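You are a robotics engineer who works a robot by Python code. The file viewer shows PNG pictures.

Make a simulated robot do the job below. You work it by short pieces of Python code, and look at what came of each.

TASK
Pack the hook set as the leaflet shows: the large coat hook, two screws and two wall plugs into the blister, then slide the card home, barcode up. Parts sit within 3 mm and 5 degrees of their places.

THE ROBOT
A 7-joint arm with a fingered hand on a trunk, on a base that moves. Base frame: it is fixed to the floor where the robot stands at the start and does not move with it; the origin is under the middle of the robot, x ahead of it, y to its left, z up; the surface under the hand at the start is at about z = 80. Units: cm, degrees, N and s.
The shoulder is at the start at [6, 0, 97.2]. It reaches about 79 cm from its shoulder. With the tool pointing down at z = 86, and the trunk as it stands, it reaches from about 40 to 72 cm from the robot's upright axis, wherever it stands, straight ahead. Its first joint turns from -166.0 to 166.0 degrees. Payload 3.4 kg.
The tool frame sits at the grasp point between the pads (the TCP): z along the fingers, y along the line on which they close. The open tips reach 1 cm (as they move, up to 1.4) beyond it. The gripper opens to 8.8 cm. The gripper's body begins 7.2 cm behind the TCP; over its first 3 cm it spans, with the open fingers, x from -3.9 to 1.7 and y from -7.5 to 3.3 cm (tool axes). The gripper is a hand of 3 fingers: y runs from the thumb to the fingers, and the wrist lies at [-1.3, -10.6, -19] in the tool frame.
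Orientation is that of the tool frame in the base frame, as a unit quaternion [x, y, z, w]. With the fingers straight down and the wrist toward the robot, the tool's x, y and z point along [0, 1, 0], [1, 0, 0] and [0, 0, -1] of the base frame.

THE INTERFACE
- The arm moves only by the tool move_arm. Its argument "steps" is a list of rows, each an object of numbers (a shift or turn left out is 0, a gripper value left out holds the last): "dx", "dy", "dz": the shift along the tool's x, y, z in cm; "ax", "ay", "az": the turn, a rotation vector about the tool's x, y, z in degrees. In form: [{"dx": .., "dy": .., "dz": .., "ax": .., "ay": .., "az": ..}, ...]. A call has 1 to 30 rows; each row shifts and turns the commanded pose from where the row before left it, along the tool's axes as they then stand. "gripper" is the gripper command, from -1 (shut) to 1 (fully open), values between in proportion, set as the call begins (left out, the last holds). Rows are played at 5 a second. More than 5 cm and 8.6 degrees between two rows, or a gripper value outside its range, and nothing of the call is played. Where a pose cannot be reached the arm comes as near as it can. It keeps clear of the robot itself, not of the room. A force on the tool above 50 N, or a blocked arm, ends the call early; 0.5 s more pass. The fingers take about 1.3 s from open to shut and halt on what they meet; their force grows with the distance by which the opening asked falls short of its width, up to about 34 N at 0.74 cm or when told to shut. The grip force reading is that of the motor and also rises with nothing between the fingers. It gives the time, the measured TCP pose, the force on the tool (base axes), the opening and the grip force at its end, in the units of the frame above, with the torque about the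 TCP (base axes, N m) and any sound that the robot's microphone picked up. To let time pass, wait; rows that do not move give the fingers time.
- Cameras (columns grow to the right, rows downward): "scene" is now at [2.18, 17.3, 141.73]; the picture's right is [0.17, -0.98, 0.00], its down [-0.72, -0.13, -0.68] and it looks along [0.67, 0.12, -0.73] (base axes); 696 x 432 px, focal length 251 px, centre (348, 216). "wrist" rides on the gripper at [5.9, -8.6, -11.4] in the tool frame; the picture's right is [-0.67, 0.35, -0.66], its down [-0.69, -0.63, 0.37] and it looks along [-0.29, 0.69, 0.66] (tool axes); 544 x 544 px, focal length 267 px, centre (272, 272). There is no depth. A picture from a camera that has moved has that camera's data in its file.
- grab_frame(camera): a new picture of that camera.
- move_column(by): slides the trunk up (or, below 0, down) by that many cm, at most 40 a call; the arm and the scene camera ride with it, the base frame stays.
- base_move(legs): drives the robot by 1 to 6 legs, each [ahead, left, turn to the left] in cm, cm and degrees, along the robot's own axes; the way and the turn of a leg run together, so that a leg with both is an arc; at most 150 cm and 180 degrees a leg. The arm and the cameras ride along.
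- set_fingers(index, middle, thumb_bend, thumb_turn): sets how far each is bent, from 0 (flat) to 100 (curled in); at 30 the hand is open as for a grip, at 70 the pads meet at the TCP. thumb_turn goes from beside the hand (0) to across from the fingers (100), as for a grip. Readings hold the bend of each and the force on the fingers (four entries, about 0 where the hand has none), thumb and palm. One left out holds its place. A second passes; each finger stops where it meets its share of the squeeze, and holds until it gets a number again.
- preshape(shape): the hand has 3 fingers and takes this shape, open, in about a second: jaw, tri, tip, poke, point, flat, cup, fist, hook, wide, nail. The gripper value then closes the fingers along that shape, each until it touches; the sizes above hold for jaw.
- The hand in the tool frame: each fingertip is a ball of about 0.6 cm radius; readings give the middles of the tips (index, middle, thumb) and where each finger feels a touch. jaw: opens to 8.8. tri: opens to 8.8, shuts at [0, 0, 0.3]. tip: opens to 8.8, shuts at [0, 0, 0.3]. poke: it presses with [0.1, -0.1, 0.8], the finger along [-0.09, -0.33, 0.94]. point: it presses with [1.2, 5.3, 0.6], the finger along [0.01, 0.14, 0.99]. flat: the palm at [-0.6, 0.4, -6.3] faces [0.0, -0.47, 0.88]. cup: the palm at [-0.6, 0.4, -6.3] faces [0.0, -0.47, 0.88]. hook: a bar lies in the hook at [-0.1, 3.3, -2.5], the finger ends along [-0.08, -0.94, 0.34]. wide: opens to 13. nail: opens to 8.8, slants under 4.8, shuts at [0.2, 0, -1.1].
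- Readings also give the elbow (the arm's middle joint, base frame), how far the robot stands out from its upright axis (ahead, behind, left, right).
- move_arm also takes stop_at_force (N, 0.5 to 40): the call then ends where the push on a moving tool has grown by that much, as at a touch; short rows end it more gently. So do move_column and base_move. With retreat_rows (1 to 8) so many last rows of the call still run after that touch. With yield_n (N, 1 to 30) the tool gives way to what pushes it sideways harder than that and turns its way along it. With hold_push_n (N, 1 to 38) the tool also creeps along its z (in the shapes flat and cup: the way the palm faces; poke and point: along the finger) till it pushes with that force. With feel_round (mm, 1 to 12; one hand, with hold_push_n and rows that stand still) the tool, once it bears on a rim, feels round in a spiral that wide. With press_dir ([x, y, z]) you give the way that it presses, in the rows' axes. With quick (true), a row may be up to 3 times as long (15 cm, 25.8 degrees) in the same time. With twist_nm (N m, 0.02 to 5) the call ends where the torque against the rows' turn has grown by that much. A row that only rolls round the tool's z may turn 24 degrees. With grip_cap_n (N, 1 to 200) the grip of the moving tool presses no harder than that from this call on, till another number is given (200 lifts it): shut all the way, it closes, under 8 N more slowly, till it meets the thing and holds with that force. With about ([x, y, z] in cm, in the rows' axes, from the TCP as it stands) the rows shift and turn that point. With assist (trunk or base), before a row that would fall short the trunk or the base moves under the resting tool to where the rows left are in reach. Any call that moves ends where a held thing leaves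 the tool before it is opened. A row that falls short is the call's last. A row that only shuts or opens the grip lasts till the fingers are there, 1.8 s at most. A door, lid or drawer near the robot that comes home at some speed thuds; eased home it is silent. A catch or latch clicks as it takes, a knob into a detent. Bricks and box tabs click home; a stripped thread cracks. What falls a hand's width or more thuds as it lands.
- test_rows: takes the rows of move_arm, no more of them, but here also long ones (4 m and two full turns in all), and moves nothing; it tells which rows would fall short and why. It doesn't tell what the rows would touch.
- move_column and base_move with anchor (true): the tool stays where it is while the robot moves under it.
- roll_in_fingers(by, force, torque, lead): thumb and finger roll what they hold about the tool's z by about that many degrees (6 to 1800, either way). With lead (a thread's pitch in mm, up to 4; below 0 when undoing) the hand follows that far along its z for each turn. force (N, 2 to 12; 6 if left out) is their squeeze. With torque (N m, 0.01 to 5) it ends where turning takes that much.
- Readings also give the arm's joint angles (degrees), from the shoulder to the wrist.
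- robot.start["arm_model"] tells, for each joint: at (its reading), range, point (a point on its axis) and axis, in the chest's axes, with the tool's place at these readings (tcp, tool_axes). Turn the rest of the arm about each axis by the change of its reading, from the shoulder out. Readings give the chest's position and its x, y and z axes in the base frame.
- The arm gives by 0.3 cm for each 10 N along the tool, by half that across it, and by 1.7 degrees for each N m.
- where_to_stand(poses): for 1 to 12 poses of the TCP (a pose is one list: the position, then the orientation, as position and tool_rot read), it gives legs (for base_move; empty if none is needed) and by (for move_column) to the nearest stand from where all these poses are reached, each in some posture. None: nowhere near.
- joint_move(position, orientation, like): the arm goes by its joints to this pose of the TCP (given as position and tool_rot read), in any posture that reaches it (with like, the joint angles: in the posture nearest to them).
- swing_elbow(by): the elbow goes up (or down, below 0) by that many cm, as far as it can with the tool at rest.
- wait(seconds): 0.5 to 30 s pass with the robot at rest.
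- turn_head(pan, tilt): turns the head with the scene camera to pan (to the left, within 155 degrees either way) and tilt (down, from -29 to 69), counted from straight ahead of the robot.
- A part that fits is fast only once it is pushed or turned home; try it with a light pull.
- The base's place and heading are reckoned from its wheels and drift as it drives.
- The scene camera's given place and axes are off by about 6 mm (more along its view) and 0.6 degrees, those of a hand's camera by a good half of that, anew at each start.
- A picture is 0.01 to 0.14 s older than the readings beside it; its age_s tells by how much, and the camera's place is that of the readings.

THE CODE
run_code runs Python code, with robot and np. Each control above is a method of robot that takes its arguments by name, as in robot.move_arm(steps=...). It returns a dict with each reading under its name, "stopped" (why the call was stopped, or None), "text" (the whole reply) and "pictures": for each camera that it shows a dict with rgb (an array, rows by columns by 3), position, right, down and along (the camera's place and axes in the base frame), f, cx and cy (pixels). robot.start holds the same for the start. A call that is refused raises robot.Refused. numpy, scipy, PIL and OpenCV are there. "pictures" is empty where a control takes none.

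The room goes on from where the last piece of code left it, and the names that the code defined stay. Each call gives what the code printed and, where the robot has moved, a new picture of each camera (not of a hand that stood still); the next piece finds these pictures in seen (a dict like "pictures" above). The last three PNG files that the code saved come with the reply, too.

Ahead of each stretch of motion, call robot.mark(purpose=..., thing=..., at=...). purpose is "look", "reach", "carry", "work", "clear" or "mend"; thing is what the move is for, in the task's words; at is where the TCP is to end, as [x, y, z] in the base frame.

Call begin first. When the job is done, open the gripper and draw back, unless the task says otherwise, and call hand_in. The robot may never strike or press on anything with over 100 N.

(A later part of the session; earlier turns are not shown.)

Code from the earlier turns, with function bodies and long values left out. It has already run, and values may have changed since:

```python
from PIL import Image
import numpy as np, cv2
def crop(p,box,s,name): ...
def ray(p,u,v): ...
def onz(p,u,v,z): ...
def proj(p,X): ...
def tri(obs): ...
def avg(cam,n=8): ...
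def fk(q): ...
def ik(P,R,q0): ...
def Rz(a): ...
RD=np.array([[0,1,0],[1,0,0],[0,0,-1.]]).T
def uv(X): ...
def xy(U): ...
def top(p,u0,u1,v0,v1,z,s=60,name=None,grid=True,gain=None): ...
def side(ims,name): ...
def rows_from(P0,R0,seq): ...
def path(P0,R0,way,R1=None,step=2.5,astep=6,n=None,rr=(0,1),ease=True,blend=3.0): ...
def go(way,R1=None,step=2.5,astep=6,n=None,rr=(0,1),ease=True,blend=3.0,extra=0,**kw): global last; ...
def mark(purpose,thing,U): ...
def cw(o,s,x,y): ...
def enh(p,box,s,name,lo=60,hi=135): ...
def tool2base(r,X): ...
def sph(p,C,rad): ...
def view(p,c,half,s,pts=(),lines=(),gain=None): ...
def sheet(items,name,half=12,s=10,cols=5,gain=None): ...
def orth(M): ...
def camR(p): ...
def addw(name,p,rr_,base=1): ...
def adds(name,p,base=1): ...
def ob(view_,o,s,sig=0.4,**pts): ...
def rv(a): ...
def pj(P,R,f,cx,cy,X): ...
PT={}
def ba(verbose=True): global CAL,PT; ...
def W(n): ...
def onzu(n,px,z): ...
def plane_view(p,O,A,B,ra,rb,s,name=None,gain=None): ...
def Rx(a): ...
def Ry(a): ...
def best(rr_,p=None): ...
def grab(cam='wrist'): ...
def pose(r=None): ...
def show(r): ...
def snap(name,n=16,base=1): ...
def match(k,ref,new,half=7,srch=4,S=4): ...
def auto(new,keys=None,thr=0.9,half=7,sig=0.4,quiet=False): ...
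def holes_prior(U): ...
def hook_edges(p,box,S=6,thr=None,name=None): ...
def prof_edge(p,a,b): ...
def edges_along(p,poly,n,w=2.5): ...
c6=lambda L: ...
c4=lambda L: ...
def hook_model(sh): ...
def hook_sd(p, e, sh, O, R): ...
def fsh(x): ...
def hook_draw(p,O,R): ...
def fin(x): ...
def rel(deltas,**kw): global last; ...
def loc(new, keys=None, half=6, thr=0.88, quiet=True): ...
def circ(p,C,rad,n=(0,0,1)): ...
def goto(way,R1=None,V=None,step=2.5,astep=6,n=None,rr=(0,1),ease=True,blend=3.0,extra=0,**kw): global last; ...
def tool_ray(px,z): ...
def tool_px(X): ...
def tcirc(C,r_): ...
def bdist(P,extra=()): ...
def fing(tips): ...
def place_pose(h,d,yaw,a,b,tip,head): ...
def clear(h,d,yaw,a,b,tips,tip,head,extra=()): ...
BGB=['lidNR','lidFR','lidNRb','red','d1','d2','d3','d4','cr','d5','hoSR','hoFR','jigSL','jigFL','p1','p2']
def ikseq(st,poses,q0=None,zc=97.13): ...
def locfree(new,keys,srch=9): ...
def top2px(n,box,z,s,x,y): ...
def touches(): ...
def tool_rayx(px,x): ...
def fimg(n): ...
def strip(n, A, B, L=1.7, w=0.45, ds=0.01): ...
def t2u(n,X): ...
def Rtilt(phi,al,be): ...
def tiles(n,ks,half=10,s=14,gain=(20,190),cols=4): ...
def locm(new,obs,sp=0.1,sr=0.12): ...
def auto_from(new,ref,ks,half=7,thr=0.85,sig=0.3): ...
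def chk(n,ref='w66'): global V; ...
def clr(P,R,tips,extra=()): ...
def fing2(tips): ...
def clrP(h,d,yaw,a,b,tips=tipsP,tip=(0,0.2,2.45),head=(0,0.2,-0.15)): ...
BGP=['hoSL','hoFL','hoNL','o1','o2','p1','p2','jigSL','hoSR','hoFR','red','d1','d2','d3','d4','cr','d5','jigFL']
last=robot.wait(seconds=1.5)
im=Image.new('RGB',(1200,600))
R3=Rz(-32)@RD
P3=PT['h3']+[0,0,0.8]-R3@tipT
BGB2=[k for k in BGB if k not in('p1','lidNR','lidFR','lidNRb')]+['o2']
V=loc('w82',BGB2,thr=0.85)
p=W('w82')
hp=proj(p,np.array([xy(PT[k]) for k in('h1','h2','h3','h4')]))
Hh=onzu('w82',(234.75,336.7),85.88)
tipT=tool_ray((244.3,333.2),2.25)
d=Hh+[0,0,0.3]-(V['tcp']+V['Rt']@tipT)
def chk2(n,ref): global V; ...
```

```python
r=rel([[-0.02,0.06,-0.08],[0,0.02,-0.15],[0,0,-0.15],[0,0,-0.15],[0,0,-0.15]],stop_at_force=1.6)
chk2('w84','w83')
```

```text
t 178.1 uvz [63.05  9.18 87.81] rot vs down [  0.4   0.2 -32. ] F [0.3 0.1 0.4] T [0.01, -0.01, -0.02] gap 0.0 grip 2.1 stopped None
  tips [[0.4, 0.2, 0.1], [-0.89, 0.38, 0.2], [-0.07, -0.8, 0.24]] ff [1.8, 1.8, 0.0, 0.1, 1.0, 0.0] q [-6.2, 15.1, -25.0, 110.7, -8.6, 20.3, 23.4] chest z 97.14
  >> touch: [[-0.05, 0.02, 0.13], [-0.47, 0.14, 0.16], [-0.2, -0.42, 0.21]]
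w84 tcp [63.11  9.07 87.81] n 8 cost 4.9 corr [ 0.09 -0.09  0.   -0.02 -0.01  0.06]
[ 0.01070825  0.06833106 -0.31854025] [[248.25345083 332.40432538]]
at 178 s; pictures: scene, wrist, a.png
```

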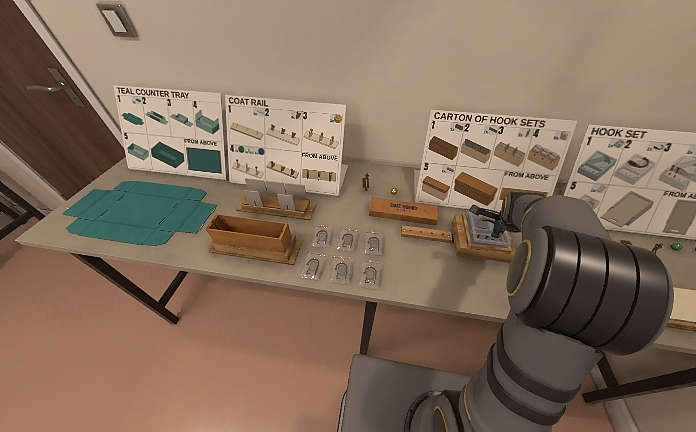

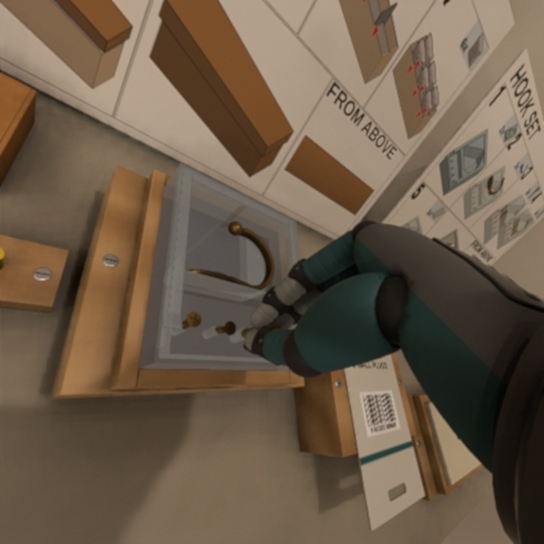

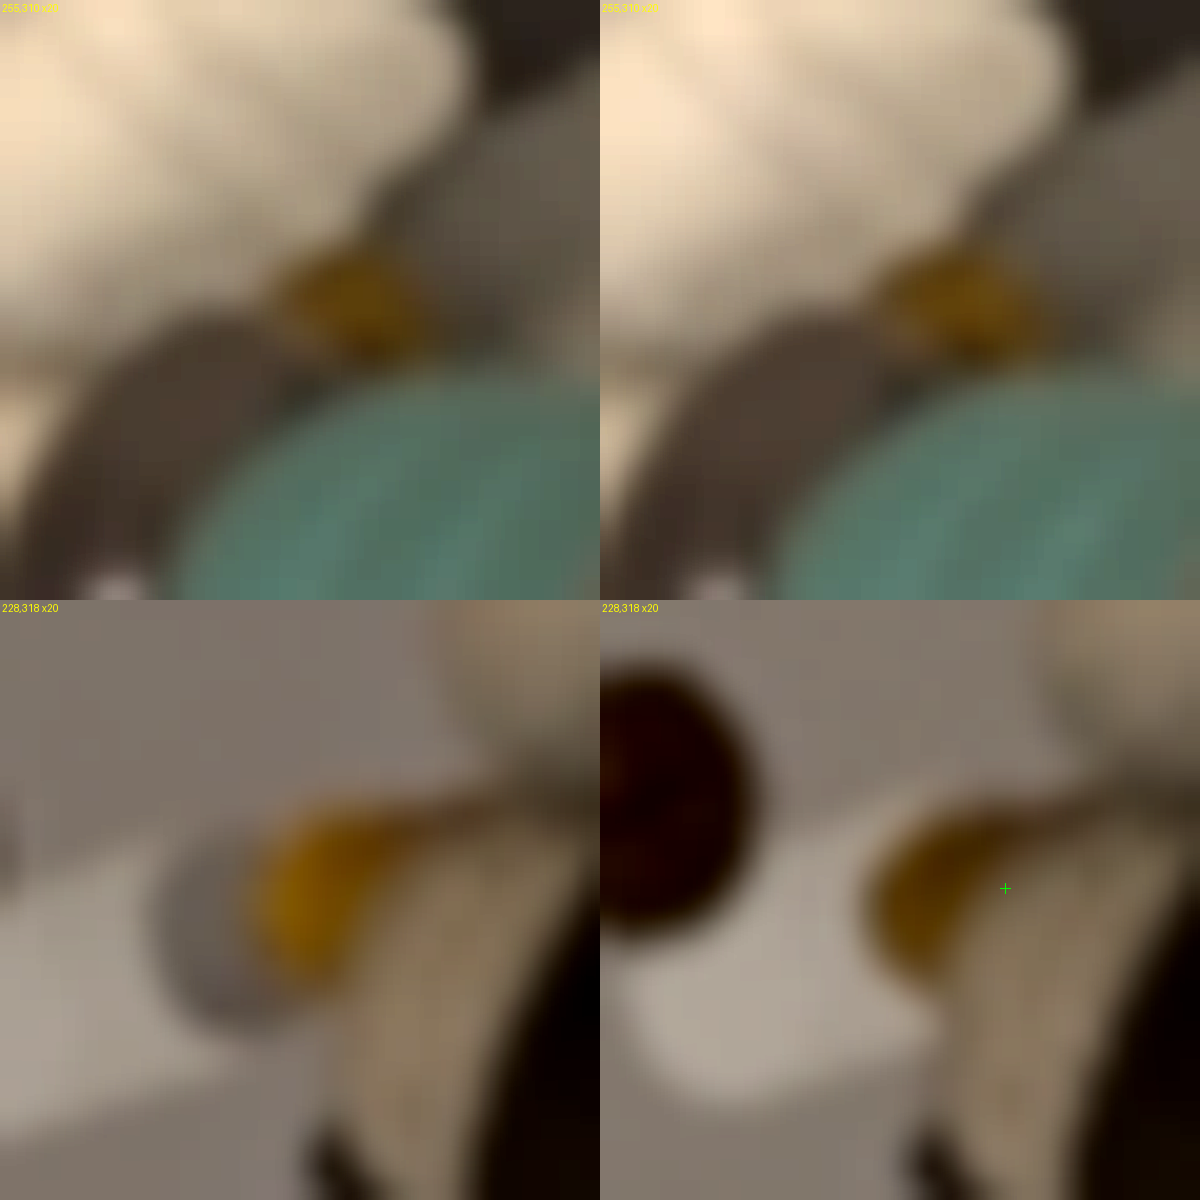

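```python
last=robot.wait(seconds=1.5);show(last)
im=Image.new('RGB',(1200,600))
im.paste(view(W('w83'),(236,334),20,15,gain=(40,150)),(0,0))
im.paste(view(W('w84'),(243,332),20,15,gain=(40,150)),(600,0));im.save('a.png')
for n in ('w82','w83','w84'):
    a=W(n)['rgb'].astype(float);y=(a[...,0]+a[...,1])/2-a[...,2]
    print(n,'end',y[333,236:250].round(0),'\n   top',y[325,268:281].round(0))
```

```text
t 179.6 uvz [63.05  9.18 87.81] rot vs down [  0.4   0.2 -32. ] F [ 0.2 -0.6  1.5] T [0.0, -0.01, 0.0] gap 0.0 grip 2.0 stopped None
  tips [[0.4, 0.2, 0.1], [-0.89, 0.38, 0.2], [-0.07, -0.8, 0.24]] ff [1.7, 1.8, 0.0, 0.1, 1.1, 0.1] q [-6.2, 15.1, -25.0, 110.7, -8.6, 20.3, 23.4] chest z 97.14
  >> mean force: [0.13, -0.26, 1.03]
  >> touch: [[-0.03, 0.04, 0.11], [-0.48, 0.13, 0.19], [-0.26, -0.42, 0.19]]
w82 end [ 6.  6.  8. 13. 24. 41. 56. 64. 58. 46. 33. 24. 20. 18.] 
   top [14. 18. 22. 24. 26. 26. 23. 20. 14. 10.  8.  6.  8.]
w83 end [ 8.  6.  8. 13. 24. 40. 54. 58. 52. 42. 30. 22. 20. 18.] 
   top [14. 18. 22. 25. 26. 26. 24. 20. 14. 10.  8.  6.  6.]
w84 end [10.  9.  9. 10. 12. 20. 32. 40. 40. 33. 25. 20. 18. 16.] 
   top [14. 18. 22. 26. 28. 28. 27. 24. 18. 13. 10.  8.  7.]
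at 180 s; pictures: scene, wrist, a.png
```

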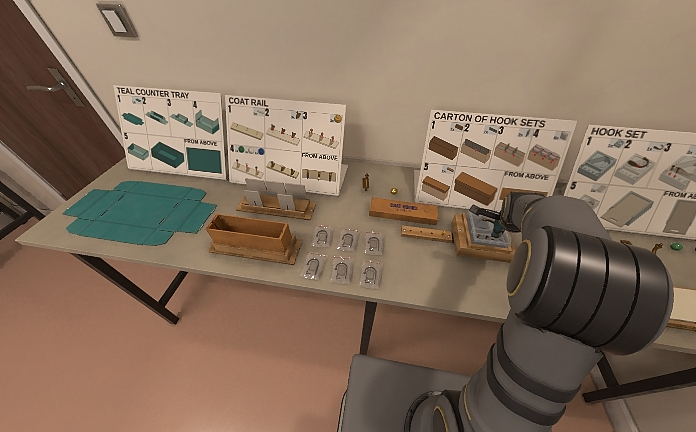

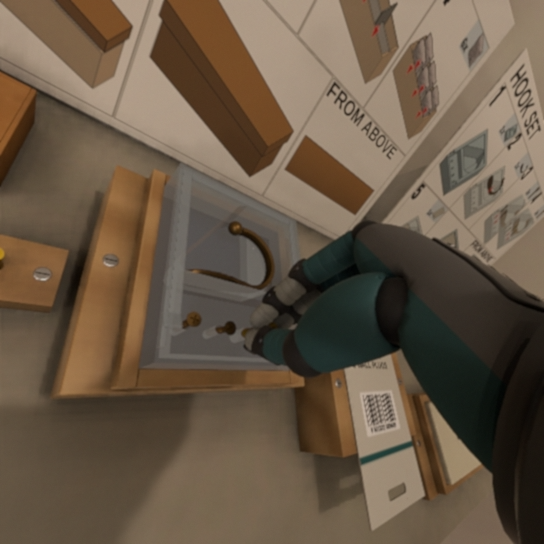

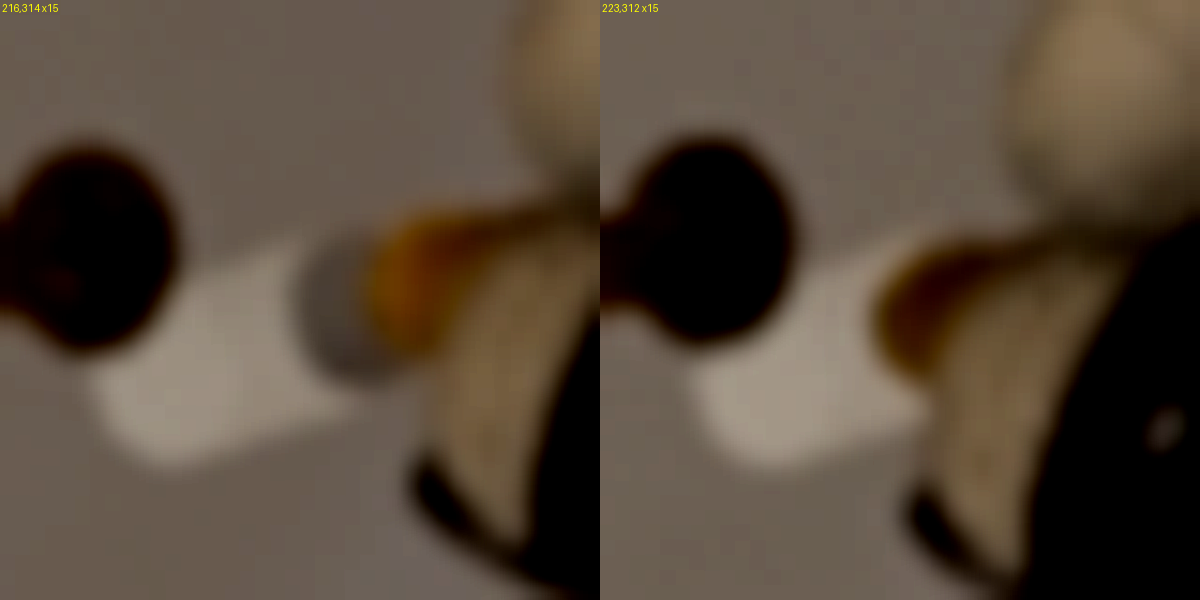

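```python
mark('mend','wall plug',[63.13,8.87,87.1])
r=rel([[0.01,-0.08,0.16],[0.02,-0.16,0.04]])
chk2('w85','w84')
```

```text
t 180.3 uvz [63.09  8.95 87.86] rot vs down [  0.4   0.2 -32.1] F [-0.8 -0.8  0.5] T [0.01, 0.01, -0.02] gap 0.0 grip 2.5 stopped None
  tips [[0.4, 0.2, 0.1], [-0.89, 0.38, 0.2], [-0.07, -0.8, 0.24]] ff [1.8, 1.8, 0.1, 0.1, 1.1, 0.0] q [-5.6, 15.1, -24.7, 110.5, -8.2, 20.4, 22.7] chest z 97.14
  >> touch: [[-0.06, 0.0, 0.12], [-0.5, 0.16, 0.12], [-0.16, -0.44, 0.23]]
w85 tcp [63.11  8.84 87.86] n 8 cost 5.2 corr [ 0.05 -0.1  -0.   -0.02 -0.01  0.09]
[ 0.00253185 -0.16000358 -0.27707569] [[244.79116453 332.01044599]]
at 180 s; pictures: scene, wrist, a.png
```

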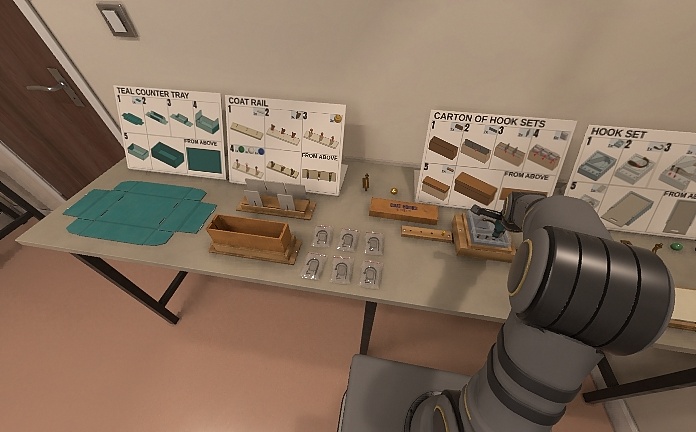

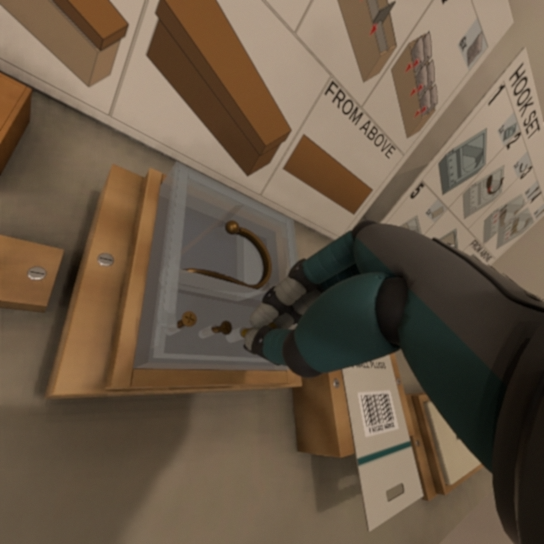

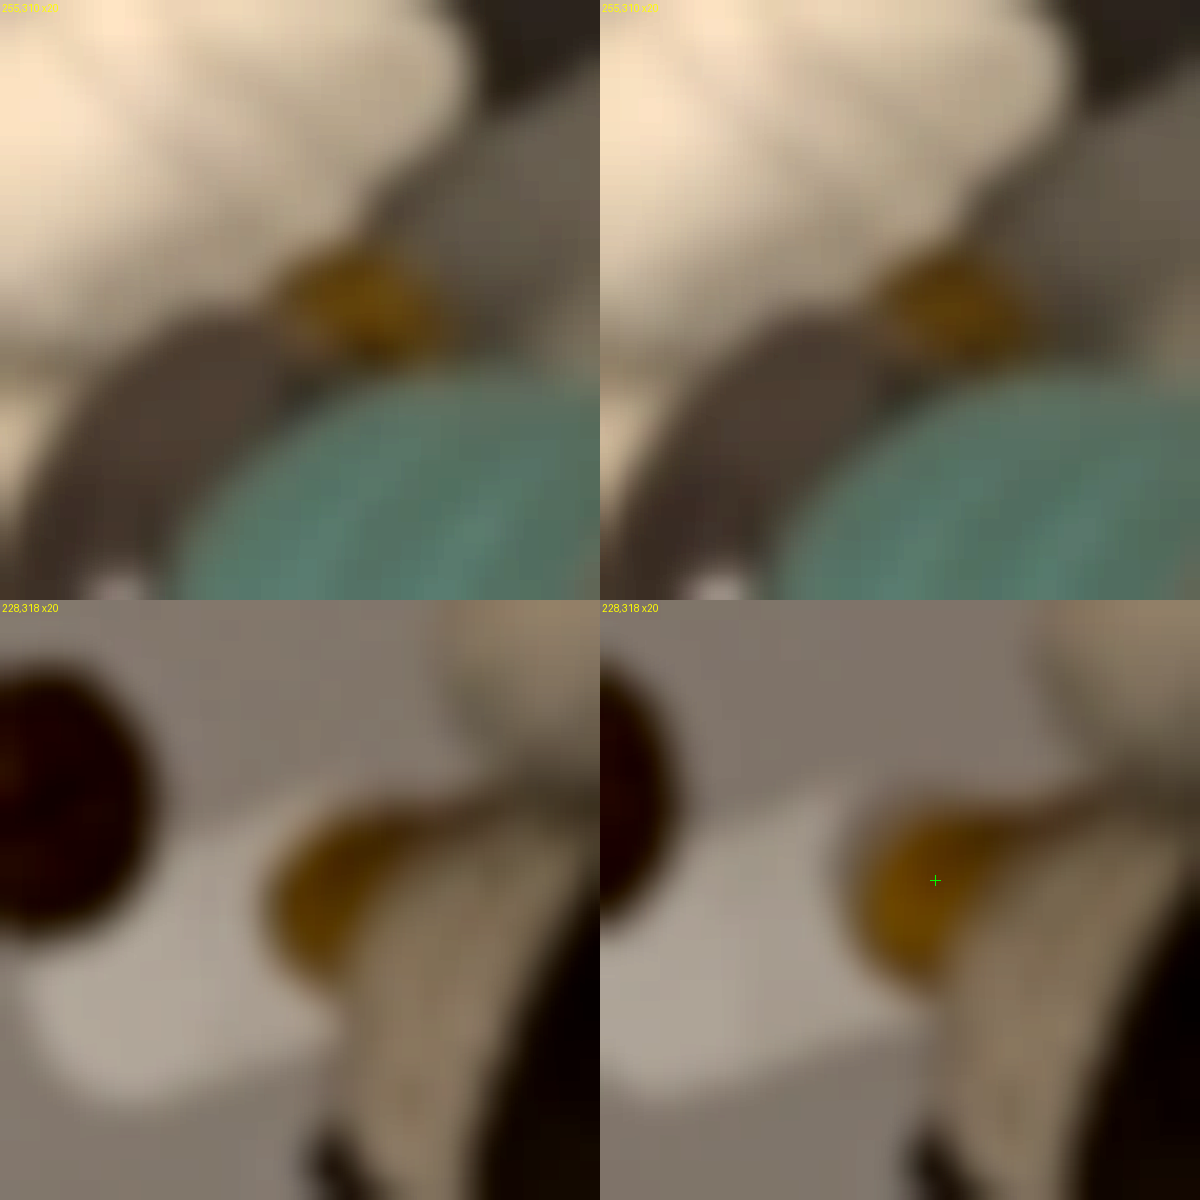

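```python
def clr2(P,R,tips):
    F,rad=fing2(tips);return (bdist(P+F@R.T)-rad).reshape(3,-1).min(1).round(2)
for z in (87.3,87.1,86.9): print(z,clr2(np.array([63.18,8.84,z]),V['Rt'],last['fingertips']))
mark('work','wall plug',[63.18,8.85,87.1])
r=rel([[0.07,0.01,-0.06],[0.02,0,-0.14],[0,0,-0.17],[0,0,-0.17],[0,0,-0.16]],stop_at_force=1.8)
chk2('w86','w85')
```

```text
87.3 [0.54 0.55 0.2 ]
87.1 [0.44 0.35 0.1 ]
86.9 [0.26 0.15 0.03]
t 181.6 uvz [63.12  8.9  87.25] rot vs down [  0.4   0.2 -32. ] F [ 0.6  0.7 -0.1] T [-0.02, 0.0, 0.0] gap 0.0 grip 2.6 stopped None
  tips [[0.4, 0.2, 0.1], [-0.89, 0.38, 0.2], [-0.07, -0.8, 0.24]] ff [1.6, 2.0, 0.0, 0.0, 1.1, 0.0] q [-5.4, 16.0, -24.5, 110.6, -7.9, 19.4, 22.7] chest z 97.14
  >> touch: [[0.03, 0.08, 0.11], [-0.52, 0.14, 0.15], [-0.25, -0.46, 0.14]]
w86 tcp [63.21  8.82 87.24] n 8 cost 5.3 corr [ 0.11 -0.05 -0.01 -0.03 -0.01  0.05]
[ 0.10394891 -0.17456295 -0.89552142] [[250.72616352 331.47435651]]
at 182 s; pictures: scene, wrist, a.png
```

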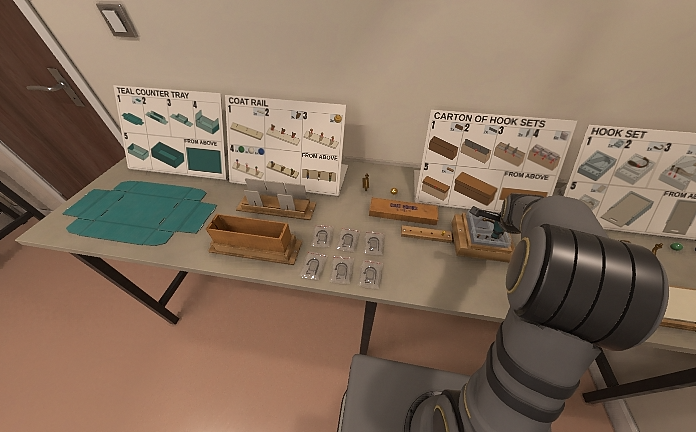

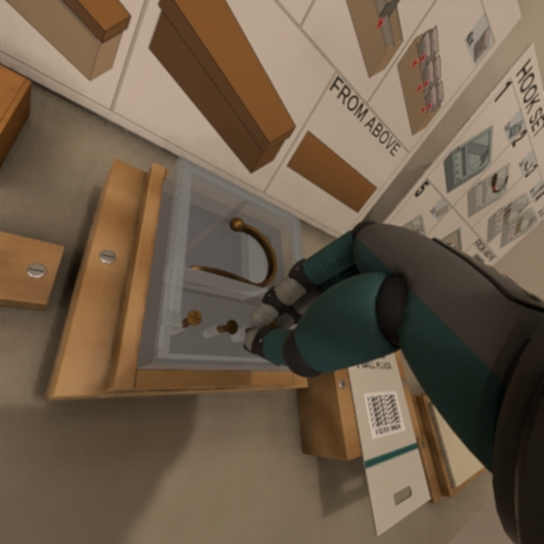

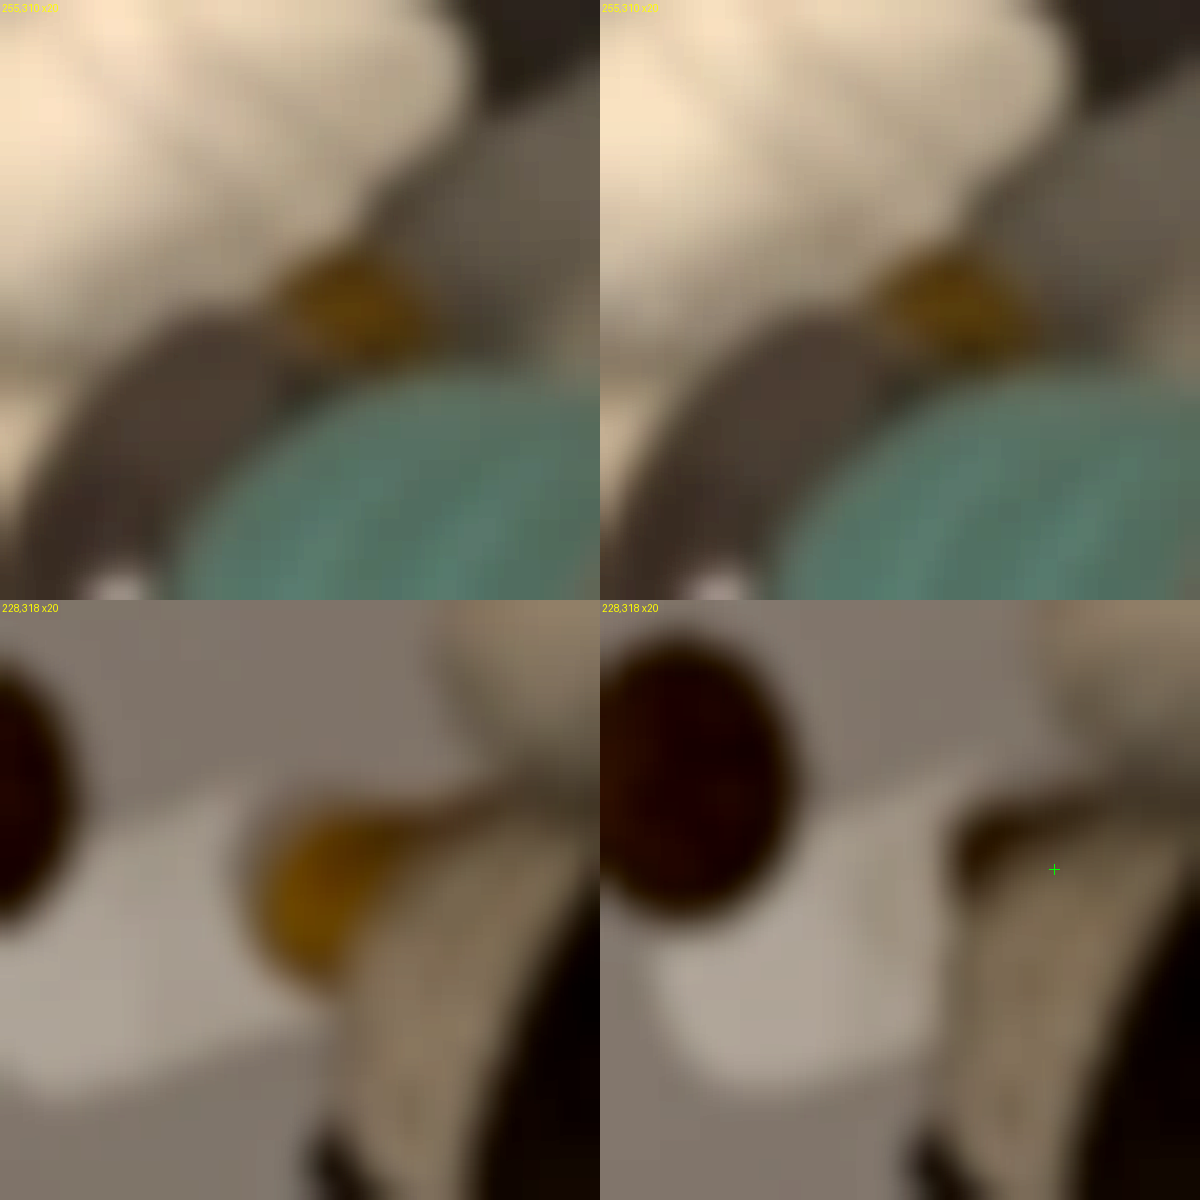

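```python
mark('clear','wall plug',[63.15,9.1,89.7])
last=robot.set_fingers(index=69,middle=64,thumb_bend=68.6);show(last);print(last['bend'])
r=rel([[0.0,0.13,0.02],[0.0,0.14,0.08]],stop_at_force=2.5)
snap('w87',20);V=loc('w87',BGB2,thr=0.85)
p=W('w87');hp=proj(p,np.array([xy([Hh[0],Hh[1],z]) for z in (85.88,86.9)]))
view(p,(255,327),30,16,gain=(0,150),pts=hp).save('a.png')
```

```text
t 182.8 uvz [63.12  8.9  87.26] rot vs down [  0.4   0.2 -32. ] F [0.7 0.3 0.7] T [0.0, -0.02, -0.01] gap 0.0 grip 0.1 stopped None
  tips [[0.47, 0.57, 0.19], [-0.92, 0.94, 0.31], [0.03, -0.89, 0.22]] ff [0.1, 0.0, 0.0, 0.1, 0.0, 0.1] q [-5.4, 16.0, -24.5, 110.6, -7.9, 19.4, 22.7] chest z 97.14
  >> mean force: [0.02, 0.25, 0.0]
[71.0, 66.0, 67.0, 100.0]
t 183.8 uvz [63.18  9.23 87.41] rot vs down [  0.4   0.1 -32. ] F [ 0.6 -0.9 -0.5] T [0.04, -0.02, 0.04] gap 0.01 grip 0.2 stopped None
  tips [[0.49, 0.57, 0.3], [-0.83, 1.21, 0.27], [0.03, -0.89, 0.22]] ff [0.0, 0.0, 0.0, 0.0, 0.1, 0.0] q [-6.3, 15.8, -25.0, 110.8, -8.5, 19.6, 23.7] chest z 97.14
w87 tcp [63.22  9.15 87.34] n 8 cost 4.7 corr [ 0.05 -0.07 -0.07 -0.04  0.01  0.05]
at 184 s; pictures: scene, wrist, a.png
```

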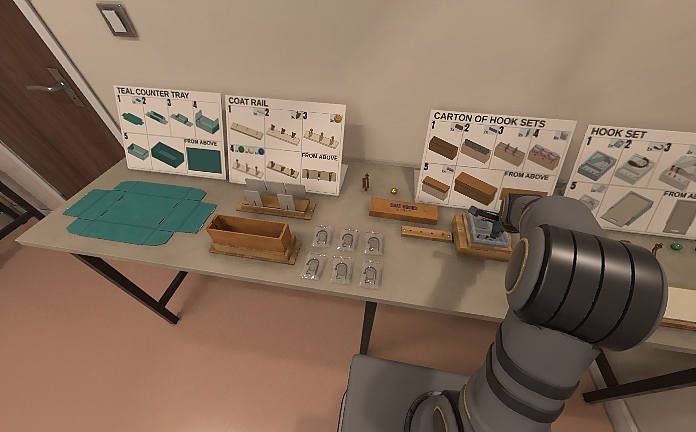

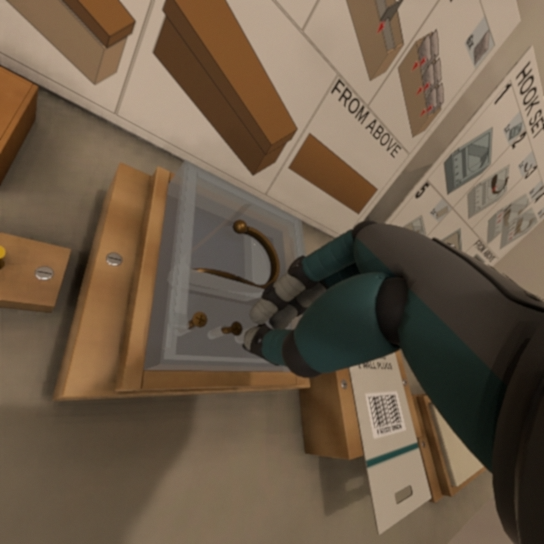

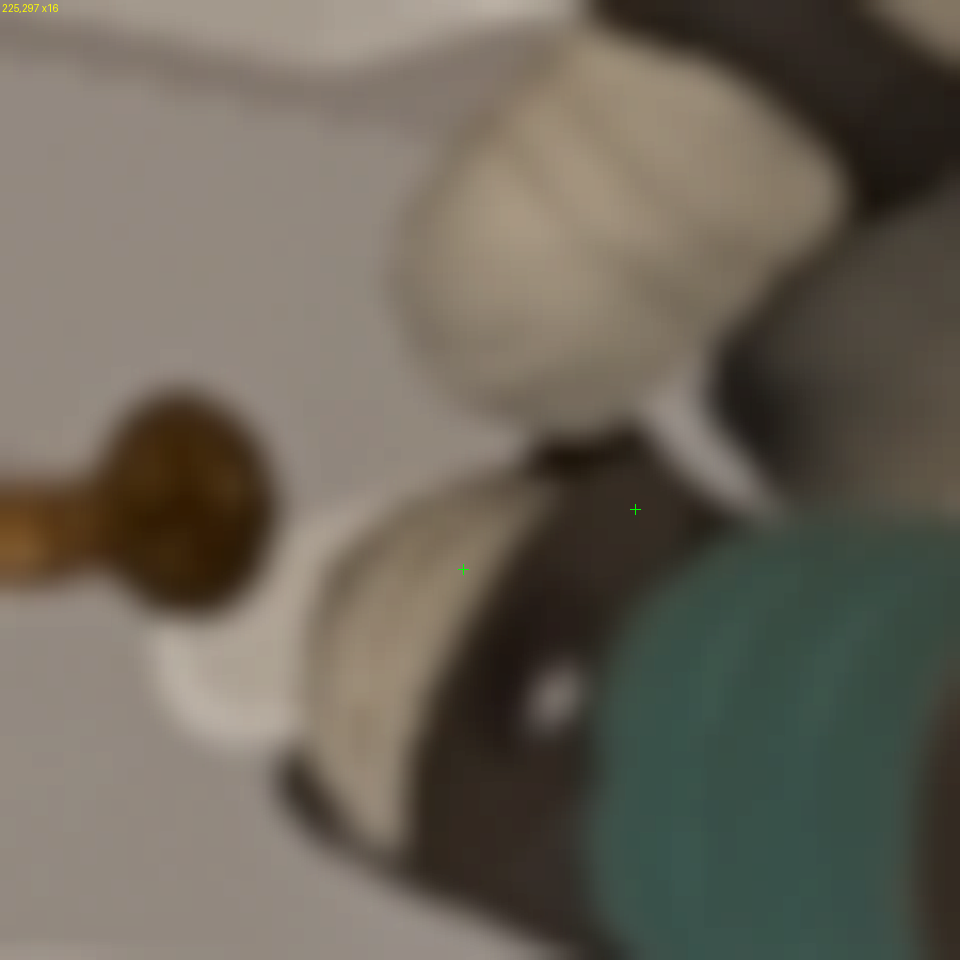

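```python
r=rel([[0,0,0.35],[0,0,0.6],[0,0,0.8],[0,0,0.7]])
snap('w88',24);V=loc('w88',BGB2,thr=0.85)
p=W('w88');hp=proj(p,np.array([xy([PT[k][0],PT[k][1],z]) for z in (85.88,86.9) for k in ('h1','h2','h3')]))
view(p,(208,335),40,13,gain=(0,190),pts=hp).save('a.png')
```

```text
t 185.3 uvz [63.18  9.13 89.74] rot vs down [  0.4   0.2 -32.1] F [-0.5  0.9  0.6] T [-0.03, 0.02, -0.01] gap 0.01 grip 0.0 stopped None
  tips [[0.49, 0.57, 0.3], [-0.83, 1.21, 0.27], [0.03, -0.89, 0.22]] ff [0.0, 0.1, 0.1, 0.0, 0.1, 0.0] q [-6.4, 13.3, -25.1, 109.0, -8.9, 23.7, 23.1] chest z 97.14
w88 tcp [63.23  9.09 89.72] n 9 cost 4.8 corr [ 0.06 -0.02 -0.02 -0.04  0.    0.06]
at 185 s; pictures: scene, wrist, a.png
```

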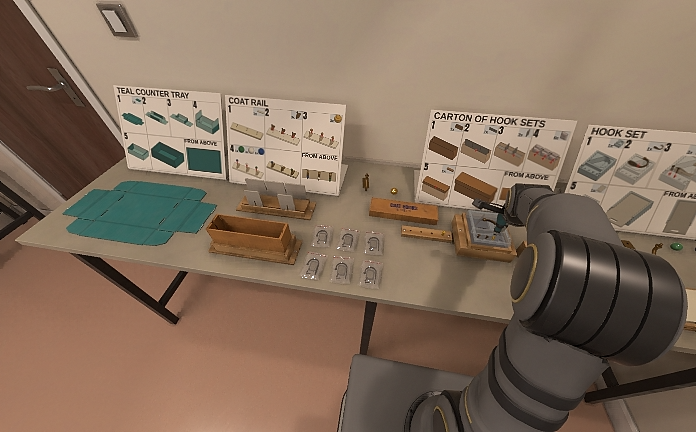

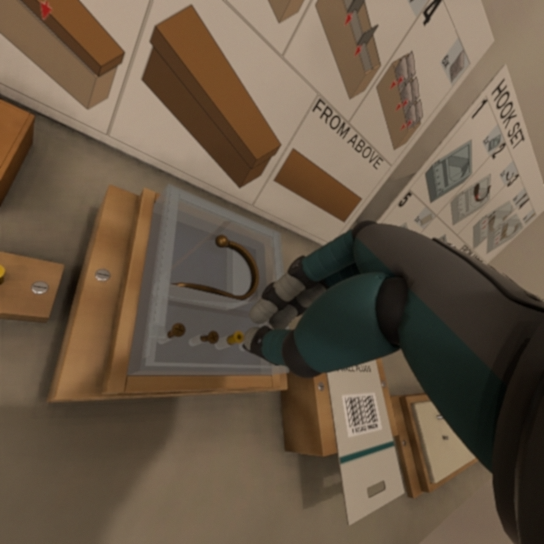

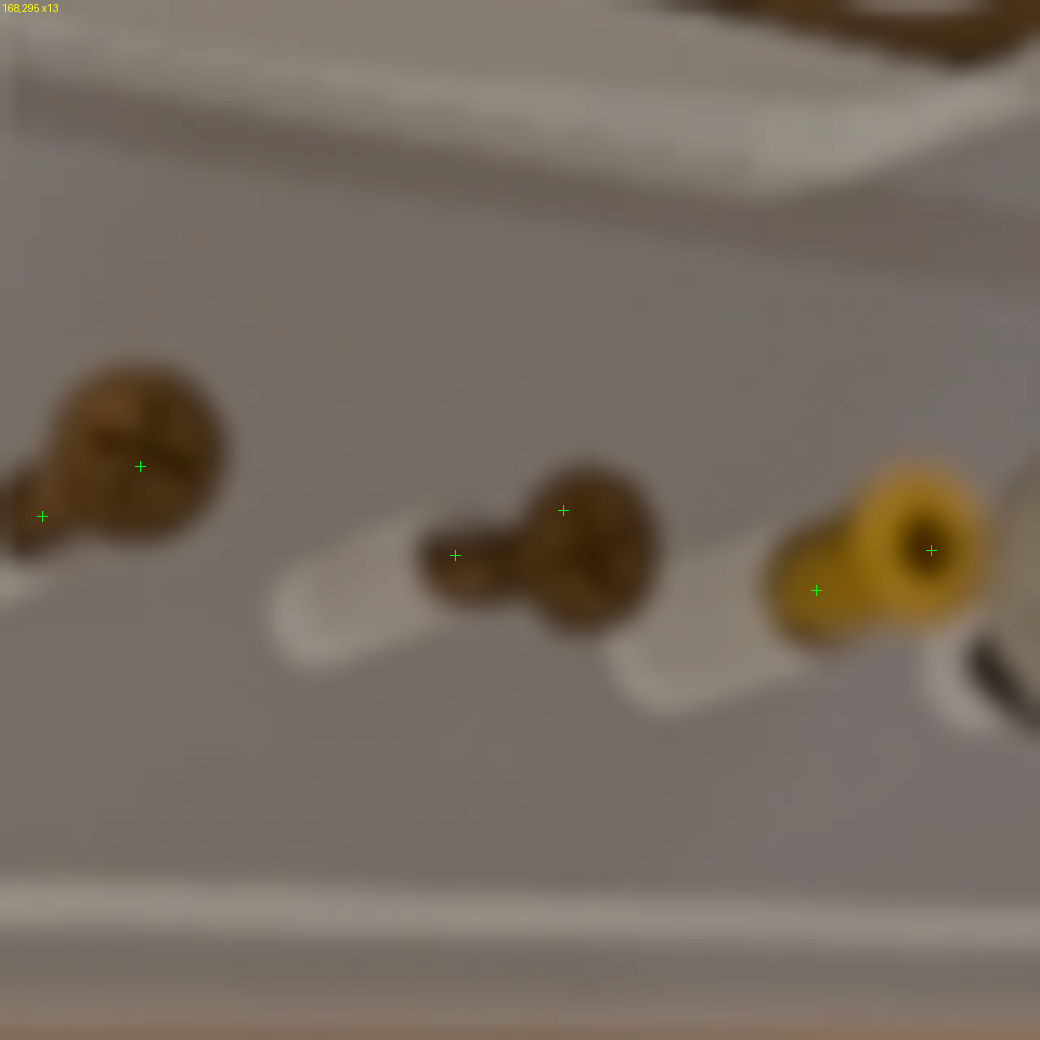

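```python
R4=Rz(32)@RD
G=PT['p2']-R4@np.array([-0.15,0.03,0]);G[2]=82.7
mark('reach','wall plug',G)
r=goto([[63.8,13.5,90.2],[G[0],G[1]-0.3,88],[G[0],G[1],84.3]],R4,V=V,step=1.3,astep=5.5,rr=(0,0.85),blend=3,gripper=-0.64,grip_cap_n=3.5)
snap('w89',20)
BGP2=[k for k in BGP if k!='p1']
V=loc('w89',BGP2,thr=0.85)
p=W('w89');hp=proj(p,np.array([xy([PT['p2'][0],PT['p2'][1],z]) for z in (81.45,82.84)]))
print(V['Rt'].T@(PT['p2']-V['tcp']))
view(p,(250,328),36,13,gain=(0,190),pts=hp).save('a.png')
```

```text
t 188.7 uvz [66.17 21.18 84.35] rot vs down [-0.3  0.1 32. ] F [-0.5  1.2 -0.3] T [-0.01, -0.03, 0.01] gap 1.68 grip 0.0 stopped None
  tips [[0.76, 1.5, 0.25], [-0.68, 1.45, 0.34], [0.14, -1.54, 0.2]] ff [0.1, 0.0, 0.0, 0.1, 0.1, 0.0] q [23.9, 25.5, 12.8, 102.0, 39.4, 32.0, -75.6] chest z 97.14
w89 tcp [66.06 21.18 84.31] n 7 cost 3.3 corr [-0.1  -0.03 -0.04  0.   -0.02 -0.  ]
[-0.20748743 -0.05437419  1.4792041 ]
at 189 s; pictures: scene, wrist, a.png
```

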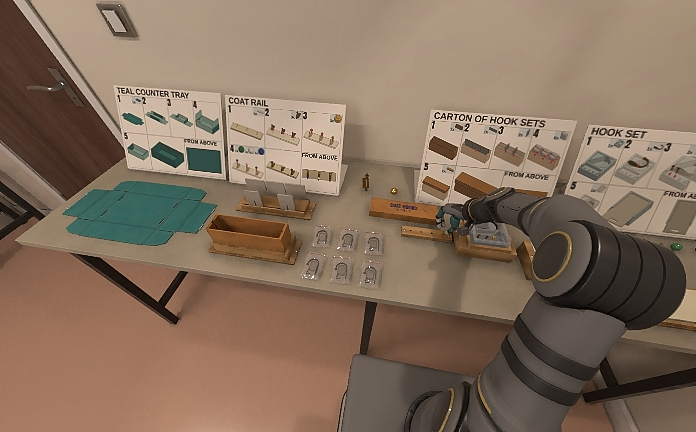

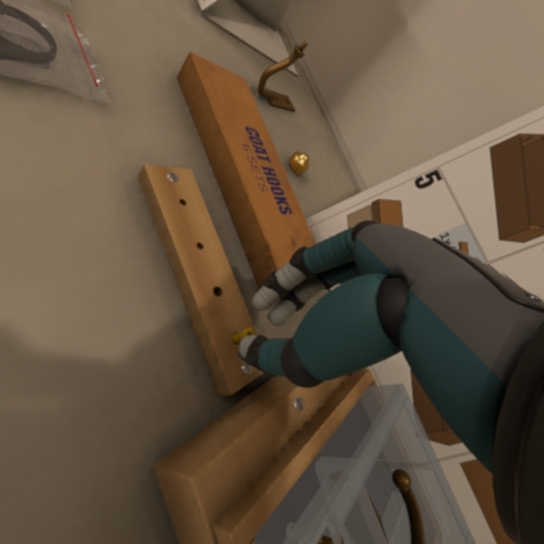

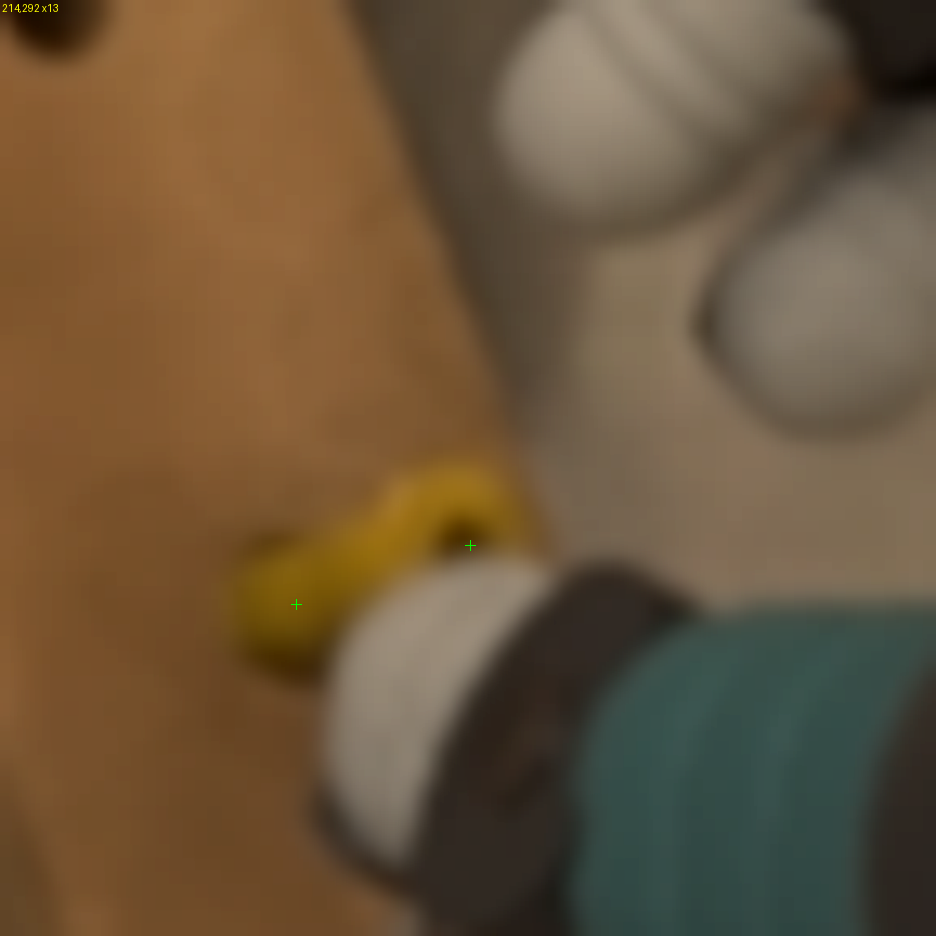

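```python
last=robot.move_arm(steps=[dict(dx=-0.02,dy=-0.04,dz=0.35),dict(dy=-0.03,dz=0.4),dict(dz=0.4),dict(dz=0.28),dict(dz=0.17)],stop_at_force=1.8);show(last)
snap('w90',16);V=loc('w90',[k for k in BGP2 if k!='p2'],thr=0.85)
p=W('w90');hp=proj(p,np.array([xy([PT['p2'][0],PT['p2'][1],z]) for z in (81.45,82.84)]))
print(V['Rt'].T@(PT['p2']-V['tcp']))
view(p,(260,324),30,16,gain=(0,190),pts=hp).save('a.png')
```

```text
t 190.1 uvz [65.88 21.19 82.58] rot vs down [-0.3  0.1 32. ] F [-0.  -0.4 -0.3] T [-0.04, 0.02, 0.0] gap 1.68 grip 0.0 stopped None
  tips [[0.76, 1.5, 0.25], [-0.68, 1.45, 0.34], [0.14, -1.54, 0.2]] ff [0.0, 0.0, 0.0, 0.0, 0.0, 0.0] q [25.0, 27.2, 14.0, 103.2, 41.1, 29.7, -78.4] chest z 97.14
w90 tcp [65.86 21.19 82.63] n 7 cost 3.2 corr [-0.02 -0.01  0.05  0.04 -0.01 -0.03]
[-0.33379224  0.11061747 -0.20024876]
at 190 s; pictures: scene, wrist, a.png
```

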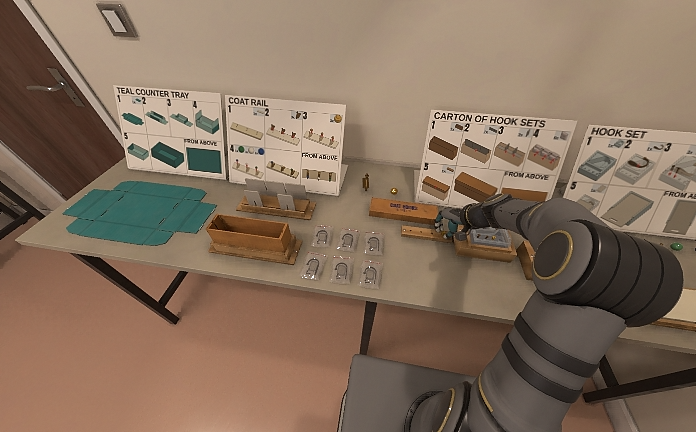

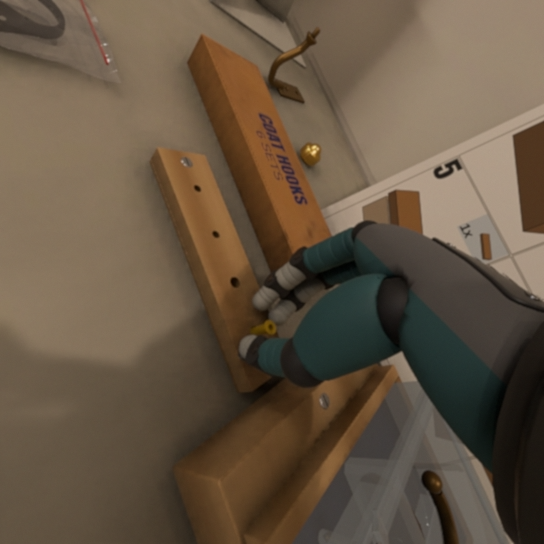

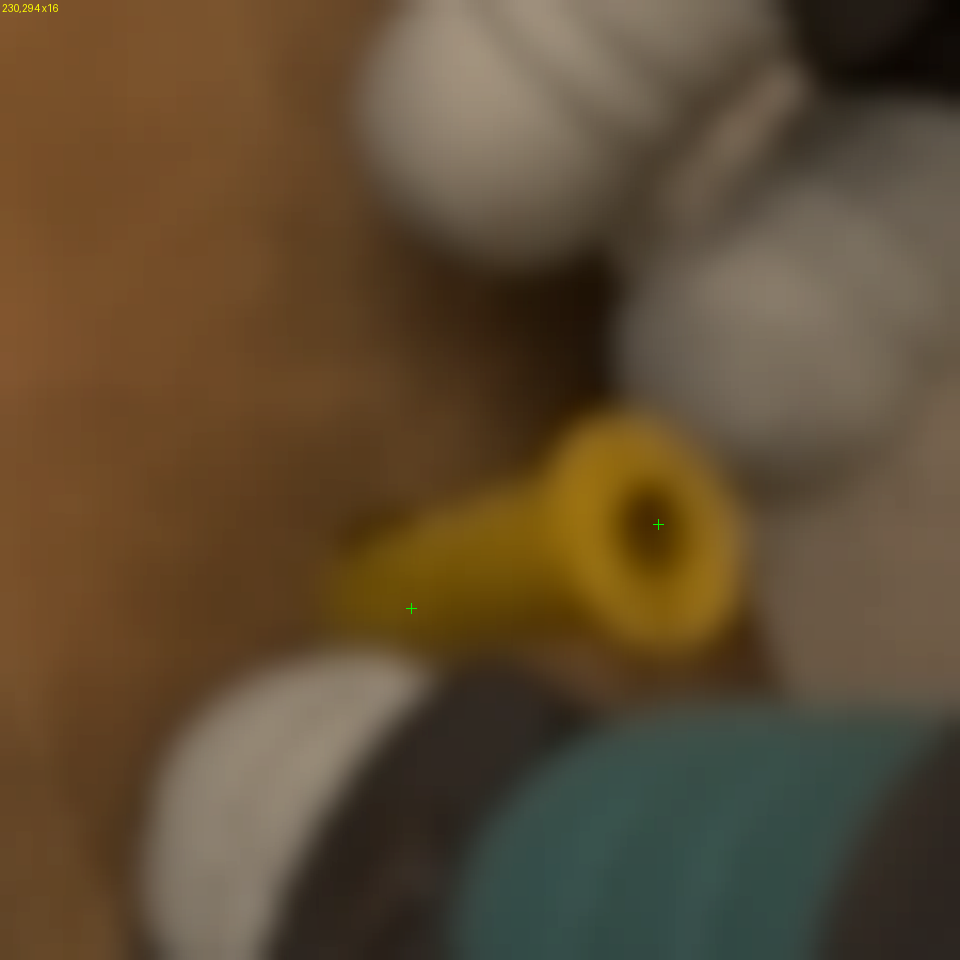

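```python
last=robot.move_arm(steps=[dict(dx=-0.1,dy=0.03,dz=-0.05),dict(dx=-0.07,dy=0.02,dz=-0.04)],gripper=-0.78);show(last)
snap('w91',12);V=loc('w91',[k for k in BGP2 if k!='p2'],thr=0.85)
q=V['Rt'].T@(PT['p2']-V['tcp']);print(q)
if abs(q[0]+0.12)<0.13 and abs(q[1]-0.03)<0.13:
    last=robot.set_fingers(index=71.8,middle=71.4,thumb_bend=69.8);show(last);print(last['bend'])
snap('w92',16)
p=W('w91');hp=proj(p,np.array([xy([PT['p2'][0],PT['p2'][1],z]) for z in (81.45,82.84)]))
im=Image.new('RGB',(1200,600))
im.paste(view(W('w91'),(260,324),25,12,gain=(0,170),pts=hp),(0,0))
im.paste(view(W('w92'),(260,324),25,12,gain=(0,170),pts=hp),(600,0));im.save('a.png')
```

```text
t 191.0 uvz [66.11 20.99 82.82] rot vs down [-0.3  0.1 32. ] F [0.1 0.4 0.4] T [0.03, 0.0, 0.0] gap 1.31 grip 0.0 stopped None
  tips [[0.71, 1.3, 0.4], [-0.74, 1.11, 0.31], [-0.03, -1.1, 0.17]] ff [0.1, 0.0, 0.0, 0.0, 0.0, 0.0] q [24.9, 27.5, 13.7, 102.4, 40.7, 30.2, -78.1] chest z 97.14
w91 tcp [66.09 20.97 82.78] n 7 cost 3.8 corr [-0.02 -0.02 -0.04  0.03 -0.03 -0.03]
[-0.03043332  0.02770968 -0.05142835]
t 192.6 uvz [66.11 20.97 82.82] rot vs down [-0.3  0.1 32. ] F [-0.2 -0.  -1.2] T [0.0, 0.0, -0.01] gap 0.26 grip 0.6 stopped None
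  tips [[0.49, 0.86, 0.26], [-0.95, 0.49, 0.13], [-0.05, -0.72, 0.25]] ff [0.3, 0.3, 0.0, 0.0, 0.5, 0.0] q [25.0, 27.5, 13.7, 102.4, 40.7, 30.2, -78.1] chest z 97.14
  >> mean force: [0.07, 0.06, -0.17]
  >> touch: [-, [-0.35, 0.32, 0.11], [0.03, -0.17, 0.03]]
[68.0, 71.0, 69.0, 100.0]
at 193 s; pictures: scene, wrist, a.png
```

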